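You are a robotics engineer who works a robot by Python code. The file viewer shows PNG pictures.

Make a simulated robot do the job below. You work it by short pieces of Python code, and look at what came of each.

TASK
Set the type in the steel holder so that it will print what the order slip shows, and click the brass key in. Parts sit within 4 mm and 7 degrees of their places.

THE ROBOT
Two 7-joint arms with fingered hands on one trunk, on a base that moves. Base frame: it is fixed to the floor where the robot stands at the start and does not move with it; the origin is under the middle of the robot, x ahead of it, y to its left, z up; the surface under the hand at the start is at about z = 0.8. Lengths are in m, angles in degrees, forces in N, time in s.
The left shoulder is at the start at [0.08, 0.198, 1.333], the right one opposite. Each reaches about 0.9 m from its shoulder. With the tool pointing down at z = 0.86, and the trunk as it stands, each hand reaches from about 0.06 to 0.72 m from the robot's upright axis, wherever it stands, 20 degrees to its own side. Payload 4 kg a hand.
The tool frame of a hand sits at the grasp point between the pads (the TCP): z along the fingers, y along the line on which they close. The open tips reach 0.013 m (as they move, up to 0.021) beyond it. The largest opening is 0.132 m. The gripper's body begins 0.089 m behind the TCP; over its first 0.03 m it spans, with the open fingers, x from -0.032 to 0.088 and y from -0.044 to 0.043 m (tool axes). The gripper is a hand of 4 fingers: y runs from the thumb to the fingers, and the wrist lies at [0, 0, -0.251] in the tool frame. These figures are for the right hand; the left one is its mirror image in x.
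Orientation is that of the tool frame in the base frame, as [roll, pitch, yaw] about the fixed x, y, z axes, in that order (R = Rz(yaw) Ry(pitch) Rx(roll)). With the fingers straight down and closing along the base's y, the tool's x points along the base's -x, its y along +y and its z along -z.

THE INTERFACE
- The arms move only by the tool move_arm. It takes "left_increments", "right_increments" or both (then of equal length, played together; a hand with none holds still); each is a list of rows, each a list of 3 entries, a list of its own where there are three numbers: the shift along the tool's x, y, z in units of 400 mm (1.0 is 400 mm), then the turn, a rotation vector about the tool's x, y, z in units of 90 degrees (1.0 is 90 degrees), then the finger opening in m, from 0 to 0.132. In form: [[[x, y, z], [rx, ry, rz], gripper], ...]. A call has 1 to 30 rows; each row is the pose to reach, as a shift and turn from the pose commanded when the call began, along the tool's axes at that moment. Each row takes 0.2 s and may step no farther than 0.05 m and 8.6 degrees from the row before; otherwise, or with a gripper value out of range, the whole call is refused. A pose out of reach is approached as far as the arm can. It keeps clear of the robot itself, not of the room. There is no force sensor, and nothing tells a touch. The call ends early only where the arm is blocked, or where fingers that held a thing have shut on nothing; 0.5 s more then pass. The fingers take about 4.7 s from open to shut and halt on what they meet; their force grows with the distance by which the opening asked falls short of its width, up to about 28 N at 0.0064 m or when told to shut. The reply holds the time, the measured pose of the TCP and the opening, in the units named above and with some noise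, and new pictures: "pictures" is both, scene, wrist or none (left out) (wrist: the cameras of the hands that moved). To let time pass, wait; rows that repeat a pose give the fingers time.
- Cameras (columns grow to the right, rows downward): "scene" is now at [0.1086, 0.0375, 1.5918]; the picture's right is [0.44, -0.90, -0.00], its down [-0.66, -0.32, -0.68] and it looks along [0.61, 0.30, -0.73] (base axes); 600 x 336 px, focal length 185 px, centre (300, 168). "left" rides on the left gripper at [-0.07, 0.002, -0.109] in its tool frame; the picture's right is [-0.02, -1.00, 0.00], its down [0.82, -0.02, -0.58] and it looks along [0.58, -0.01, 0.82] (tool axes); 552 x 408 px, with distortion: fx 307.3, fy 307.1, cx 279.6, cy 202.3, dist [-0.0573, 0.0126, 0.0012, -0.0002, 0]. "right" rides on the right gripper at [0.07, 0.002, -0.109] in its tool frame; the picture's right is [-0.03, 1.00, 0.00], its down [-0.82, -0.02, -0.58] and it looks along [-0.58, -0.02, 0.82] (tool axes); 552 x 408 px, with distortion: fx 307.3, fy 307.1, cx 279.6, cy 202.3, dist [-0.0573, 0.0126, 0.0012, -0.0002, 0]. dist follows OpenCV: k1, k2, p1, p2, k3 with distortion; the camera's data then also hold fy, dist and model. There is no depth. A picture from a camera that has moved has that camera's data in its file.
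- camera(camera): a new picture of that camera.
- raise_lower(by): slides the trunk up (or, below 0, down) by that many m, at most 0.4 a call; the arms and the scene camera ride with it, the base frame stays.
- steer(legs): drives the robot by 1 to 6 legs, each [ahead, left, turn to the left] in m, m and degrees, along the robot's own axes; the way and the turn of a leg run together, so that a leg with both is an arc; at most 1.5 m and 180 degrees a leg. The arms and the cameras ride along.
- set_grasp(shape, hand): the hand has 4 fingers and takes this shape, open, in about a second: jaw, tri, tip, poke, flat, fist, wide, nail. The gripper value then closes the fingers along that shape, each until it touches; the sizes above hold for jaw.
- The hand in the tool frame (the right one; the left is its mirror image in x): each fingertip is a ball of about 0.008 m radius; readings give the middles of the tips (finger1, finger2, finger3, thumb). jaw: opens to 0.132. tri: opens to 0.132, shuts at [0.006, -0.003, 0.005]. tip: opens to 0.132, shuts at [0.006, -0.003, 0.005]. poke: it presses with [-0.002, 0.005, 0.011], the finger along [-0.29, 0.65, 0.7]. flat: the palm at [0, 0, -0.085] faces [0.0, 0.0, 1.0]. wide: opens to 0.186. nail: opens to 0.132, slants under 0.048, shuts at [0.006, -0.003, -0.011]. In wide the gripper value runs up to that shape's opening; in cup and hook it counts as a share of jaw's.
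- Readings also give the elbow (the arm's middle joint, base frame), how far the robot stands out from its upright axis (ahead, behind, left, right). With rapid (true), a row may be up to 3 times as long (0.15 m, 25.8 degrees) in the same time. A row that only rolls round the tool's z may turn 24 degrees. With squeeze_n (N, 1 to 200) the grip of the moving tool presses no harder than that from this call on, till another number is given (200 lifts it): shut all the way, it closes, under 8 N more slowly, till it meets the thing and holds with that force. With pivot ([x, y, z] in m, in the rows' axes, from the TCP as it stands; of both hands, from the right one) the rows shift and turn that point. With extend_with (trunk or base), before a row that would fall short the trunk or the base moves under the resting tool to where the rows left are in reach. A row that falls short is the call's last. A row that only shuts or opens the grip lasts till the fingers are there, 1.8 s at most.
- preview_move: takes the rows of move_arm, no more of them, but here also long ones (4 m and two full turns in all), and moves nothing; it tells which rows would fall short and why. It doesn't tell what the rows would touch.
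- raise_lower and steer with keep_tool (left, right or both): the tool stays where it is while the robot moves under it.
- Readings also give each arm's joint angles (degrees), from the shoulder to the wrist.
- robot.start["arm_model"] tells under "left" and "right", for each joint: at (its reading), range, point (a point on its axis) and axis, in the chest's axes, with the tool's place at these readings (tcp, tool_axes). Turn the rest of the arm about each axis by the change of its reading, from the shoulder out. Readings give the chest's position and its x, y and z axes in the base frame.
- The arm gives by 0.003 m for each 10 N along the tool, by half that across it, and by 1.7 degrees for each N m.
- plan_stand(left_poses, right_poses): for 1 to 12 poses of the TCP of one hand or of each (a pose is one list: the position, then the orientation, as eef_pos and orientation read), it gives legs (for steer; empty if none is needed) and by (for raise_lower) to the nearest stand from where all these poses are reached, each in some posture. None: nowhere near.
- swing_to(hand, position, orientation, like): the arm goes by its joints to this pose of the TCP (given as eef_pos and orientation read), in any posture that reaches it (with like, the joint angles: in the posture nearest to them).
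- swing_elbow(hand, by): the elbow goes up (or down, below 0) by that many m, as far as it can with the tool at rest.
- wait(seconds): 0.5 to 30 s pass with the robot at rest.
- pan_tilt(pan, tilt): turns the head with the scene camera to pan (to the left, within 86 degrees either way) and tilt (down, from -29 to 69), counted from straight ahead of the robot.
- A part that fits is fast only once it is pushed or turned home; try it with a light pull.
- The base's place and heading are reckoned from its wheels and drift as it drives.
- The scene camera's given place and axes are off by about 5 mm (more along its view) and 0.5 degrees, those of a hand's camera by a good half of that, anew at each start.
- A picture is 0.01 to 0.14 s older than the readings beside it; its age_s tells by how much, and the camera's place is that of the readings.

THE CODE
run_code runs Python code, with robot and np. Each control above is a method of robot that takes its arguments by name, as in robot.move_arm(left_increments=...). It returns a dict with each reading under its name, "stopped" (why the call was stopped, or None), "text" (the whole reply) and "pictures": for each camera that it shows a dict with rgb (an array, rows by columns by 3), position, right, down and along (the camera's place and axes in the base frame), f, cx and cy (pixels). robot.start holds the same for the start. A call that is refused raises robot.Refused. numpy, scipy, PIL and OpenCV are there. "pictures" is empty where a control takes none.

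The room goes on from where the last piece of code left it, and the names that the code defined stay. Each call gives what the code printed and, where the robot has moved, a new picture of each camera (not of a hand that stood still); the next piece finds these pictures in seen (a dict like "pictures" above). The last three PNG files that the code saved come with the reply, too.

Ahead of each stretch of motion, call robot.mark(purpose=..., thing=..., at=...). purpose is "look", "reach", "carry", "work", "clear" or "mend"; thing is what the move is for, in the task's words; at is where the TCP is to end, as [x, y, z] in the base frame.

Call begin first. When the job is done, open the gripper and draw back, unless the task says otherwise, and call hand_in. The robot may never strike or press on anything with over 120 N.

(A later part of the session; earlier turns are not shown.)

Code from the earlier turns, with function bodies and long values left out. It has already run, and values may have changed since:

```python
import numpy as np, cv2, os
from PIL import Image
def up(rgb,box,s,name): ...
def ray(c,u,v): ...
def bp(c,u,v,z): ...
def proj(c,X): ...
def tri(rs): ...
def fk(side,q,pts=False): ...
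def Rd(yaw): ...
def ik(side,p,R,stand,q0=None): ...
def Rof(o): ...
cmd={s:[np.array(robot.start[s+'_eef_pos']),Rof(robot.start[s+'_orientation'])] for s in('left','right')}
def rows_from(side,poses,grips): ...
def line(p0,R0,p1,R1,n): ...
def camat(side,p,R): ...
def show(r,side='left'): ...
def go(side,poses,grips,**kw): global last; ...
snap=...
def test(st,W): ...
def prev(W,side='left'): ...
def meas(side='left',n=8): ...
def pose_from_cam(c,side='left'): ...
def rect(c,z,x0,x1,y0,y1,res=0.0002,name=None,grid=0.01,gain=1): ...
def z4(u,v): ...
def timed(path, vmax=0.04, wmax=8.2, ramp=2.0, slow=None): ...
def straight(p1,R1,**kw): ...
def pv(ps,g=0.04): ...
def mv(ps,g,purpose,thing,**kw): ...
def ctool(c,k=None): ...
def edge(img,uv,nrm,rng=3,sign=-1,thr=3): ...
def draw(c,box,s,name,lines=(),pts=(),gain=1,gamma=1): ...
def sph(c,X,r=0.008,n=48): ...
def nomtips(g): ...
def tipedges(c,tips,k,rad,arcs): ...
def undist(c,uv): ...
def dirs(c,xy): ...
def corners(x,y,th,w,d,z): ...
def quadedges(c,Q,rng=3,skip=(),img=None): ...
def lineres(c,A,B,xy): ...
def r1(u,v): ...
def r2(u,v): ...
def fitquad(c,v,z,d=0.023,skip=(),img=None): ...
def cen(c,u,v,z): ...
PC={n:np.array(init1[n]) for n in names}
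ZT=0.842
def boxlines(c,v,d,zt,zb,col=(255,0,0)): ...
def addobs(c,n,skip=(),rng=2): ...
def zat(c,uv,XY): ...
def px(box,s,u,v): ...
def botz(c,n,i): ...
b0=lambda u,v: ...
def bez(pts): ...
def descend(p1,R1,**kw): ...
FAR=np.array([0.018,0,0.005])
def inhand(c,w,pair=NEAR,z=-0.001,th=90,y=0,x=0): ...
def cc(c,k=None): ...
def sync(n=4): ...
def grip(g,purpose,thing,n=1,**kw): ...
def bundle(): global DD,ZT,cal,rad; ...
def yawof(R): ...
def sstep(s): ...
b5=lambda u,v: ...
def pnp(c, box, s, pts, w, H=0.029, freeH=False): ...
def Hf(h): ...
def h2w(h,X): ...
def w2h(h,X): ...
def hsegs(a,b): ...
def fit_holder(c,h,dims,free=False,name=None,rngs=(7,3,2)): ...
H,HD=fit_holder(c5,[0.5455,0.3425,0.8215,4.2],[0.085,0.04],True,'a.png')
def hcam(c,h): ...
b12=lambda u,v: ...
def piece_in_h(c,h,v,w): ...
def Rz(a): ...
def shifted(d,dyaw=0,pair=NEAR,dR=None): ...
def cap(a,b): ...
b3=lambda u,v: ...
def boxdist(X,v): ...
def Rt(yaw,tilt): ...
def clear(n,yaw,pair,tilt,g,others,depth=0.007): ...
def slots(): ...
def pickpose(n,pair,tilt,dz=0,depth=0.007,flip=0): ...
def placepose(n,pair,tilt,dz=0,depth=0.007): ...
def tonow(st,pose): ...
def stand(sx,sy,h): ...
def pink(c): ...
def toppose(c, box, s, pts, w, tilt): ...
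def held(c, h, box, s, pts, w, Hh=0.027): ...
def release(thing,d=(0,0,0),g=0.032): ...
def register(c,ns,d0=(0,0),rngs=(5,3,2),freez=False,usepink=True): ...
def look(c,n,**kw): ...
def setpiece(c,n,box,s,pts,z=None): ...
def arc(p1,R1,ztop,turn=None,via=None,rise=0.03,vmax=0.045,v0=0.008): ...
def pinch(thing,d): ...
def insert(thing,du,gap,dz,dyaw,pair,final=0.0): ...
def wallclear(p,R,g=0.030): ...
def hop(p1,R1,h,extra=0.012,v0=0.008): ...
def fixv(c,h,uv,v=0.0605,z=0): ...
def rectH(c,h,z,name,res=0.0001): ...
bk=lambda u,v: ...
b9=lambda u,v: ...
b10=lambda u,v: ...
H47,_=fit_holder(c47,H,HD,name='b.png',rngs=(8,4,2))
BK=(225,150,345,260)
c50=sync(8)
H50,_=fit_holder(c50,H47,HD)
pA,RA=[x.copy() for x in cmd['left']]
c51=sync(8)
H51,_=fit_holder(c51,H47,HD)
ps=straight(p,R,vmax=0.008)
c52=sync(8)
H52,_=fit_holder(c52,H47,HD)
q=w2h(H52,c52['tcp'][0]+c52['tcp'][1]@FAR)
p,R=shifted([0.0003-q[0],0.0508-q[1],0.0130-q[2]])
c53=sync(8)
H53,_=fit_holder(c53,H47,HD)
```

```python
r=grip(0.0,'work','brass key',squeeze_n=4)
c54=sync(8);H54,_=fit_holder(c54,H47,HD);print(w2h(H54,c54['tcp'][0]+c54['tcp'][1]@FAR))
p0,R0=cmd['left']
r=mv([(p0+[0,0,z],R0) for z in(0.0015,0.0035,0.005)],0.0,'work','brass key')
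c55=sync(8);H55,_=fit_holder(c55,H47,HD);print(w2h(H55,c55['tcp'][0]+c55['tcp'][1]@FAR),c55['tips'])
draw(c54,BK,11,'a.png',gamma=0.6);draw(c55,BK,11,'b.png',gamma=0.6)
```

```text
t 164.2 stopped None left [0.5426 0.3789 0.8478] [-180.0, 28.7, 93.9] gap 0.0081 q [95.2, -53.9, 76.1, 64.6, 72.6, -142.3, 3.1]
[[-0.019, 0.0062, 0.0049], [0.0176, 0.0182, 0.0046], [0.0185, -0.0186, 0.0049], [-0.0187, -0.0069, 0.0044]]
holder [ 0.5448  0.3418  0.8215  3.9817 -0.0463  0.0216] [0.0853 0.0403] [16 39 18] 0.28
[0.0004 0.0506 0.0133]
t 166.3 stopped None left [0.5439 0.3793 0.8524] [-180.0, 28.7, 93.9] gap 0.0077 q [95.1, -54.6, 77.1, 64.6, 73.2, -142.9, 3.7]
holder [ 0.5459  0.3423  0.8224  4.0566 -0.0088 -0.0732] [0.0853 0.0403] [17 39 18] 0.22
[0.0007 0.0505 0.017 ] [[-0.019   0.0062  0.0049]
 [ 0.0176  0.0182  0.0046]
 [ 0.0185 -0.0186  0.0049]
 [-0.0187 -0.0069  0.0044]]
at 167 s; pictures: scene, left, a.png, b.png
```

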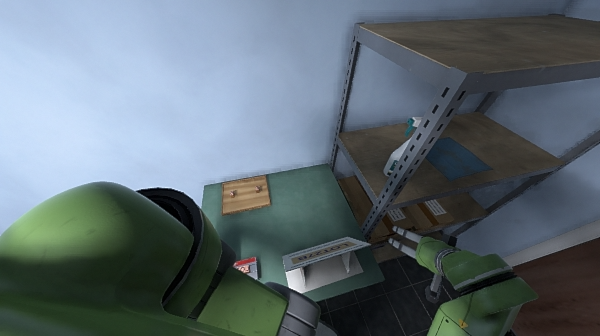

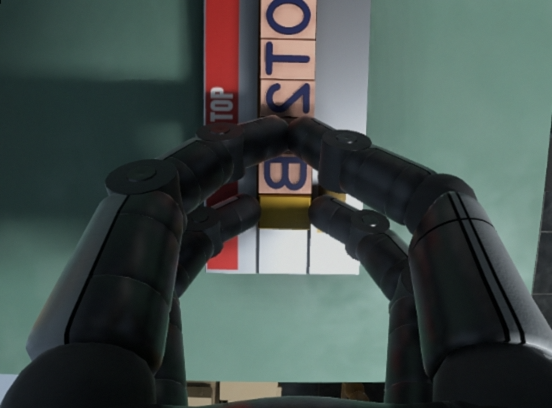

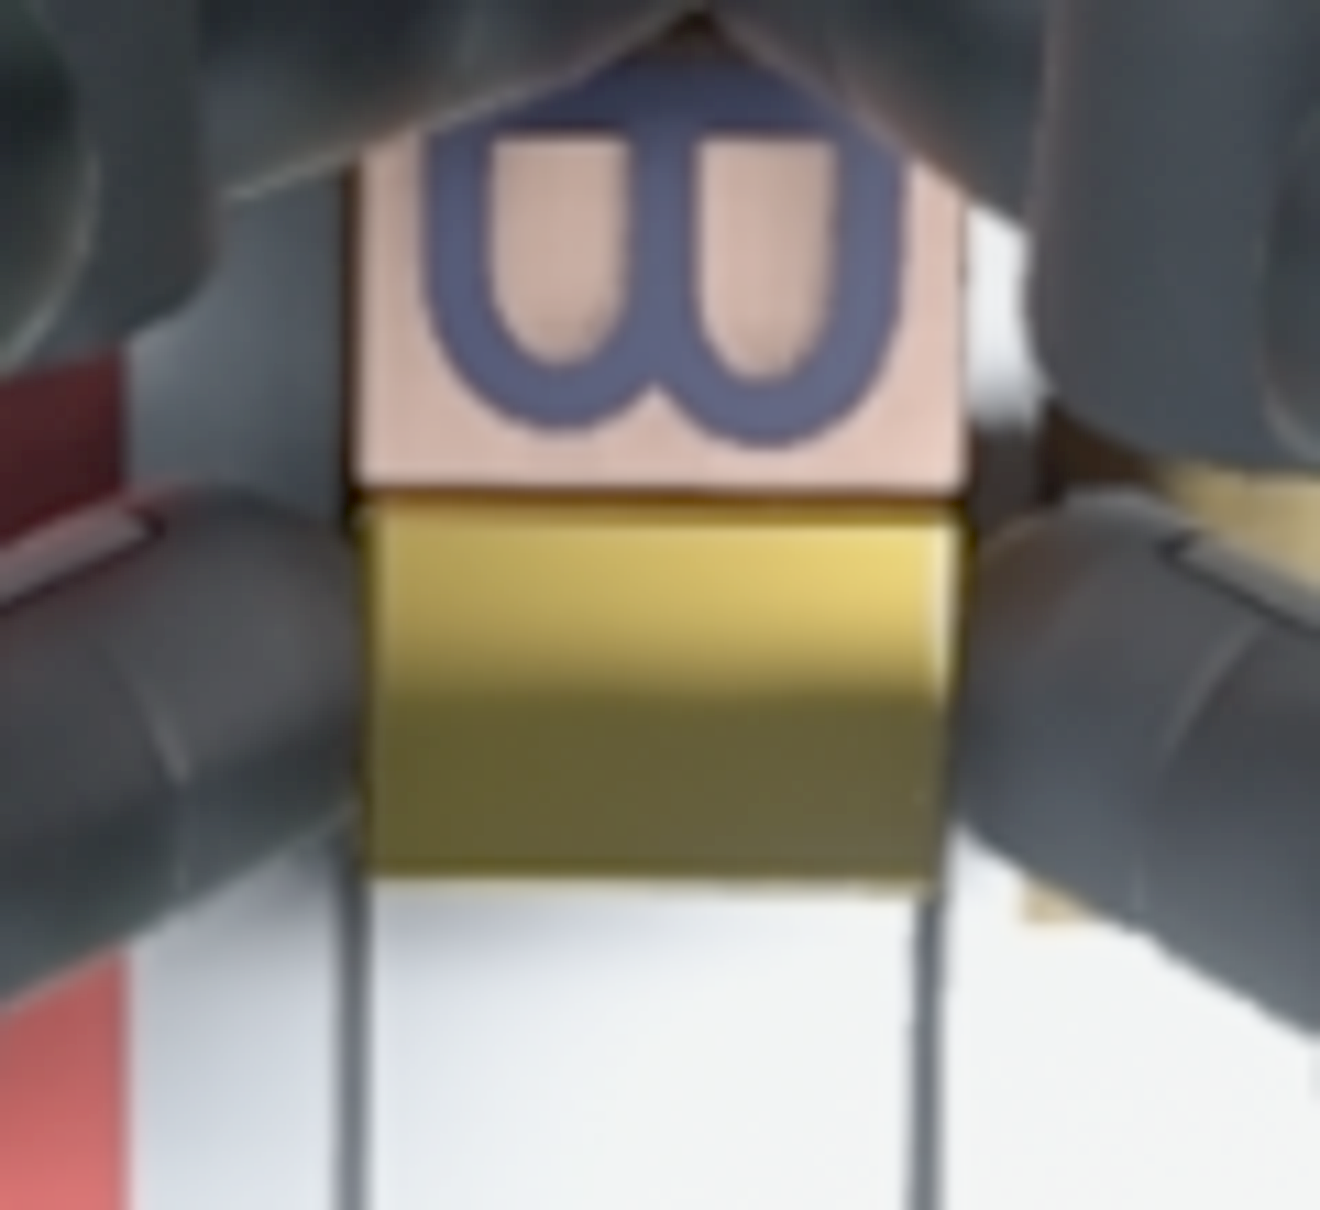

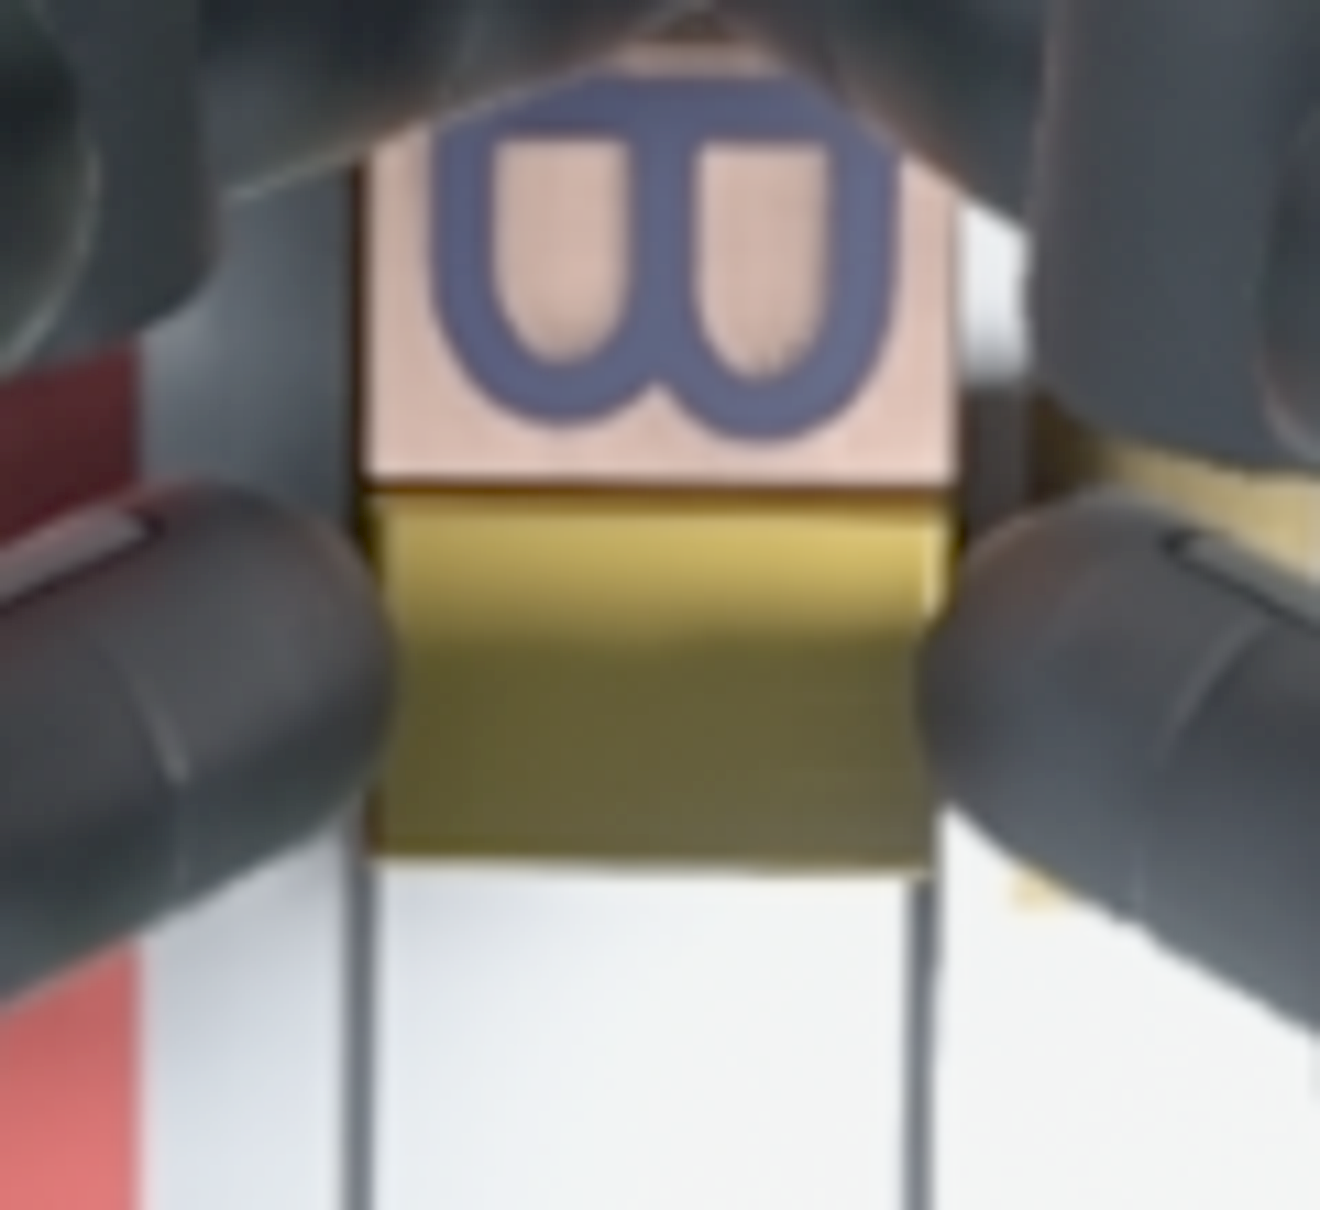

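```python
r=release('brass key',g=0.045)
c56=sync()
R=Rt(94,-5);p=np.array([0.565,0.36,0.945])
ps=arc(p,R,0.925,rise=0.02,v0=0.012,vmax=0.035,via=[0.55,0.385]);print(len(ps),pv(ps))
r=mv(ps,0.09,'clear','steel holder')
c57=sync(8);H57,_=fit_holder(c57,H47,HD);im,_,_=rectH(c57,H57,0.0172,'a.png')
Image.fromarray(im[:,::-1]).save('b.png')
S3=snap('scene');up(S3['rgb'],(180,150,420,310),5,'c.png')
print(proj(S3,[np.r_[PC['P'][:2],ZT],np.r_[PC['5'][:2],ZT],[0.5068,-0.1388,1.0078]]))
```

```text
t 168.4 stopped None left [0.5439 0.3794 0.8529] [-180.0, 28.7, 93.9] gap 0.0439 q [95.1, -54.7, 77.2, 64.6, 73.2, -142.9, 3.8]
8 every row is in reach
t 170.5 stopped None left [0.564  0.3596 0.9454] [179.8, 5.0, 93.9] gap 0.0895 q [70.1, -67.6, 72.6, 104.0, 62.4, -144.6, 29.3]
holder [0.5448 0.3423 0.8221 3.8186 0.0298 0.017 ] [0.0853 0.0403] [32 40 33] 0.15
[[256.6916 189.185 ]
 [231.0535 194.5284]
 [370.3602 244.4225]]
at 170 s; pictures: scene, left, a.png, b.png, c.png
```

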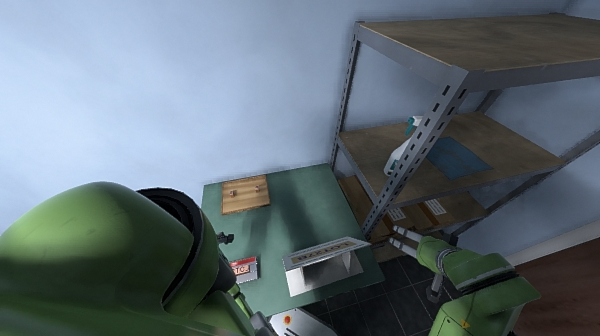

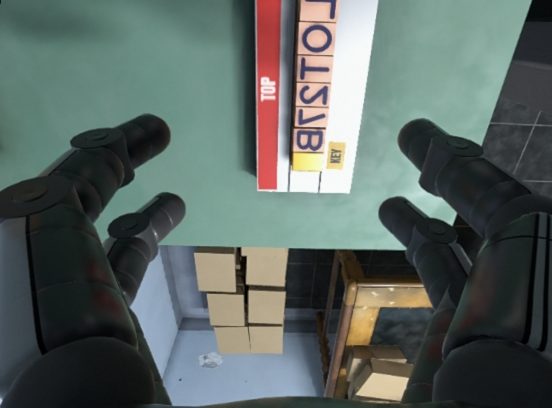

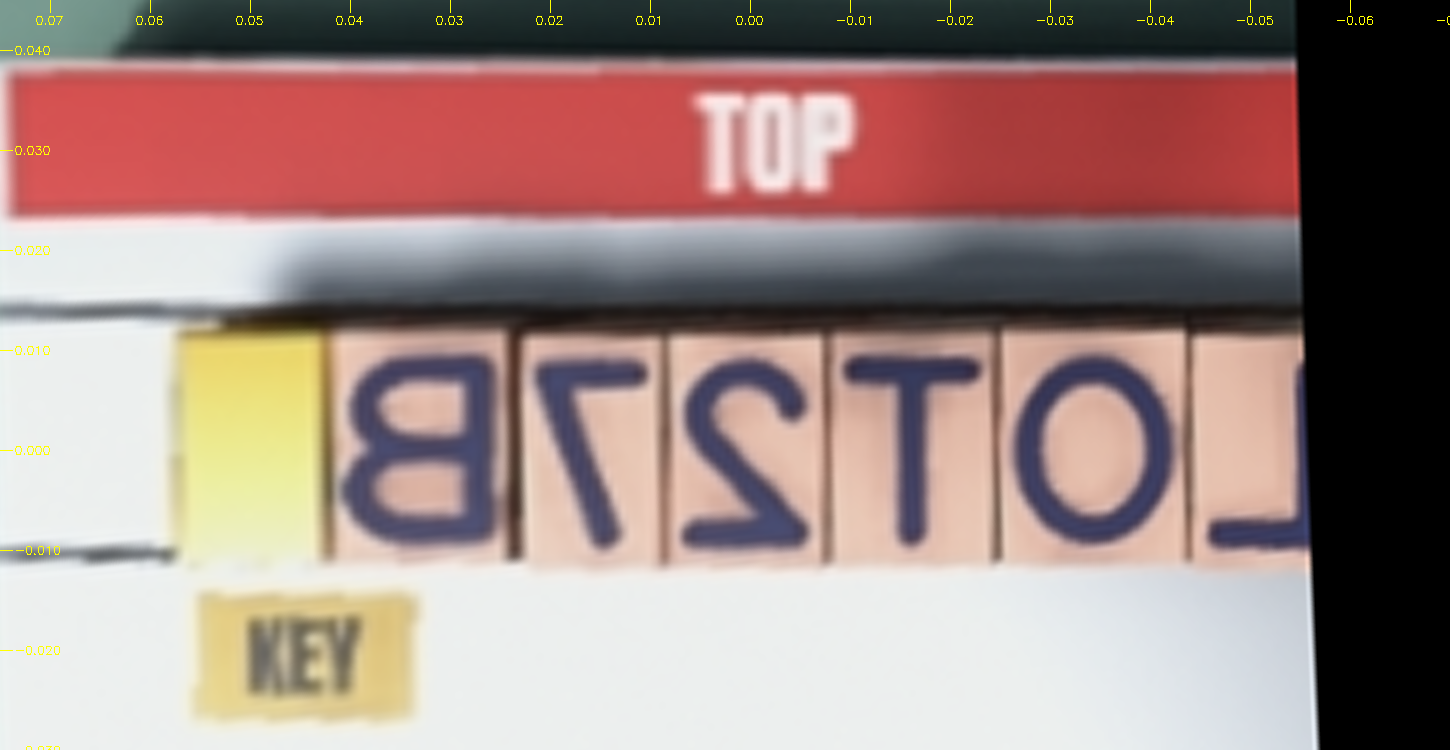

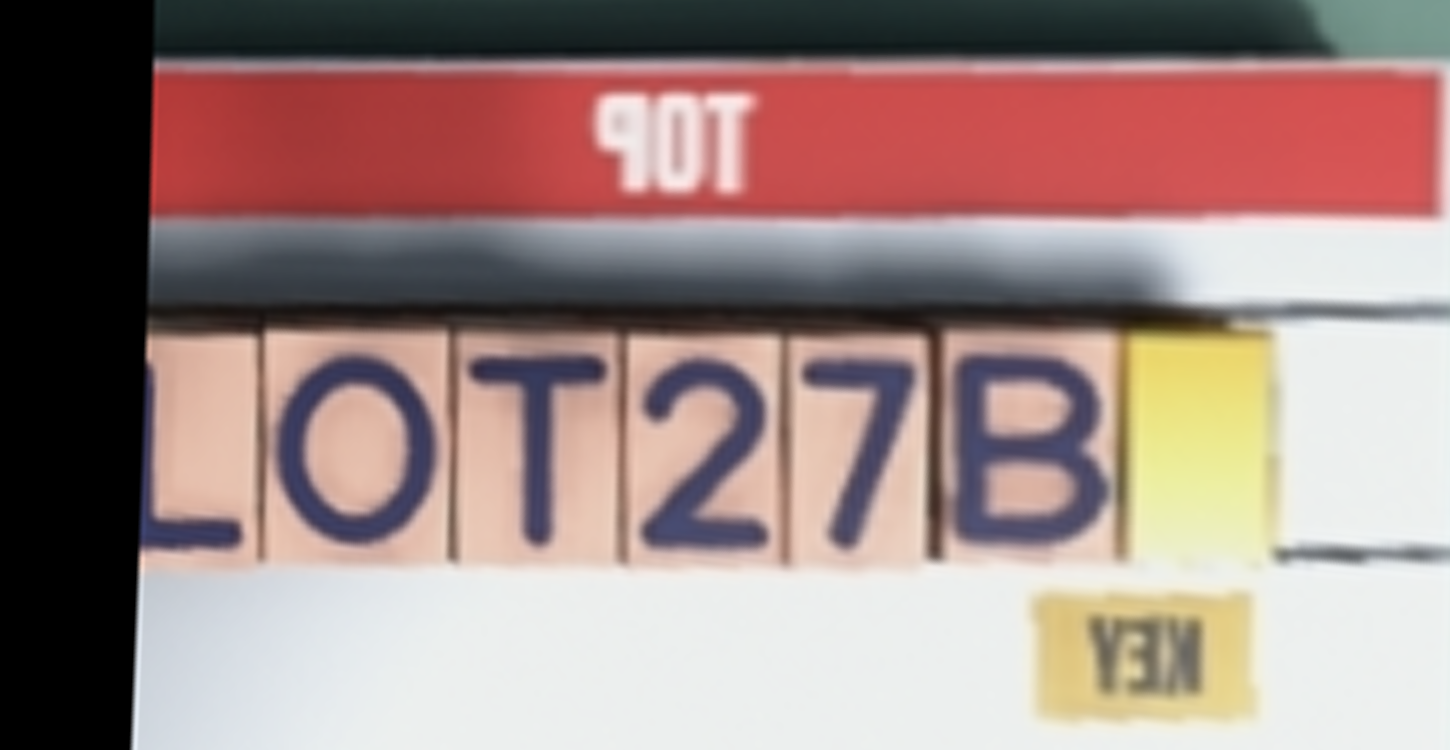

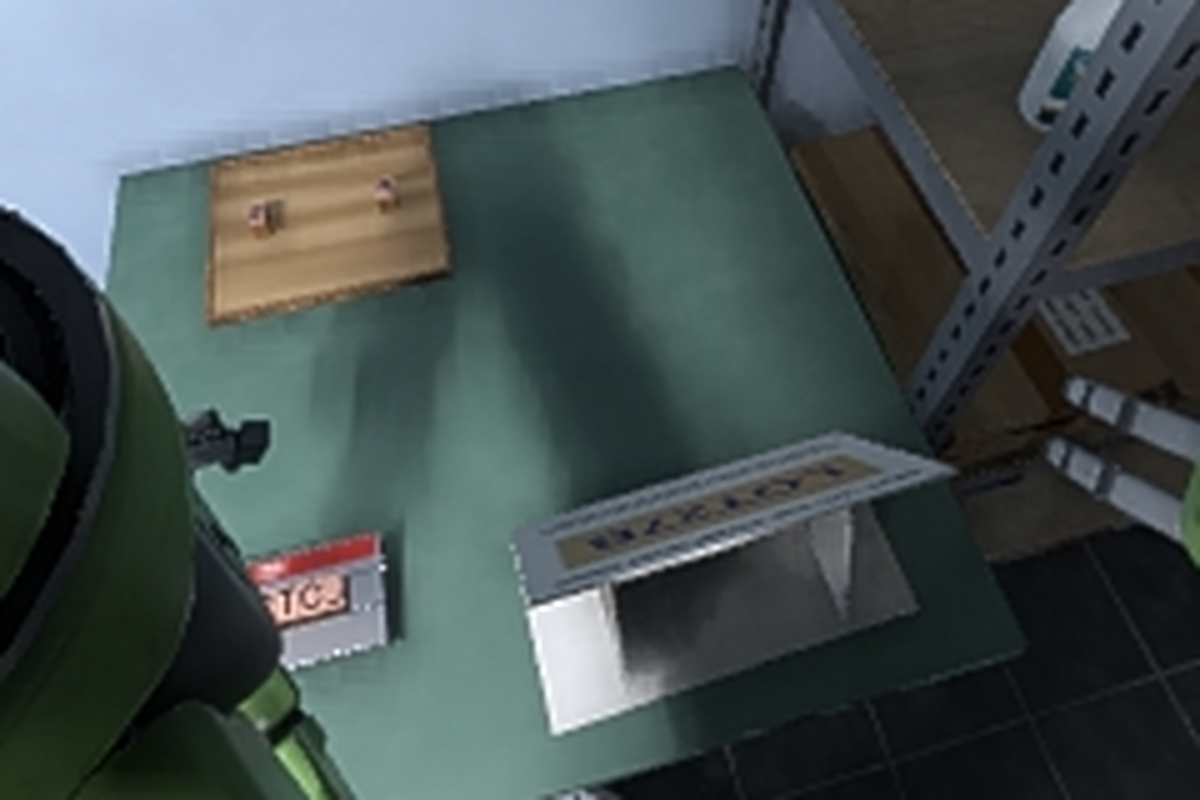

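Request:
hand_in()

```text
Handed in.
```

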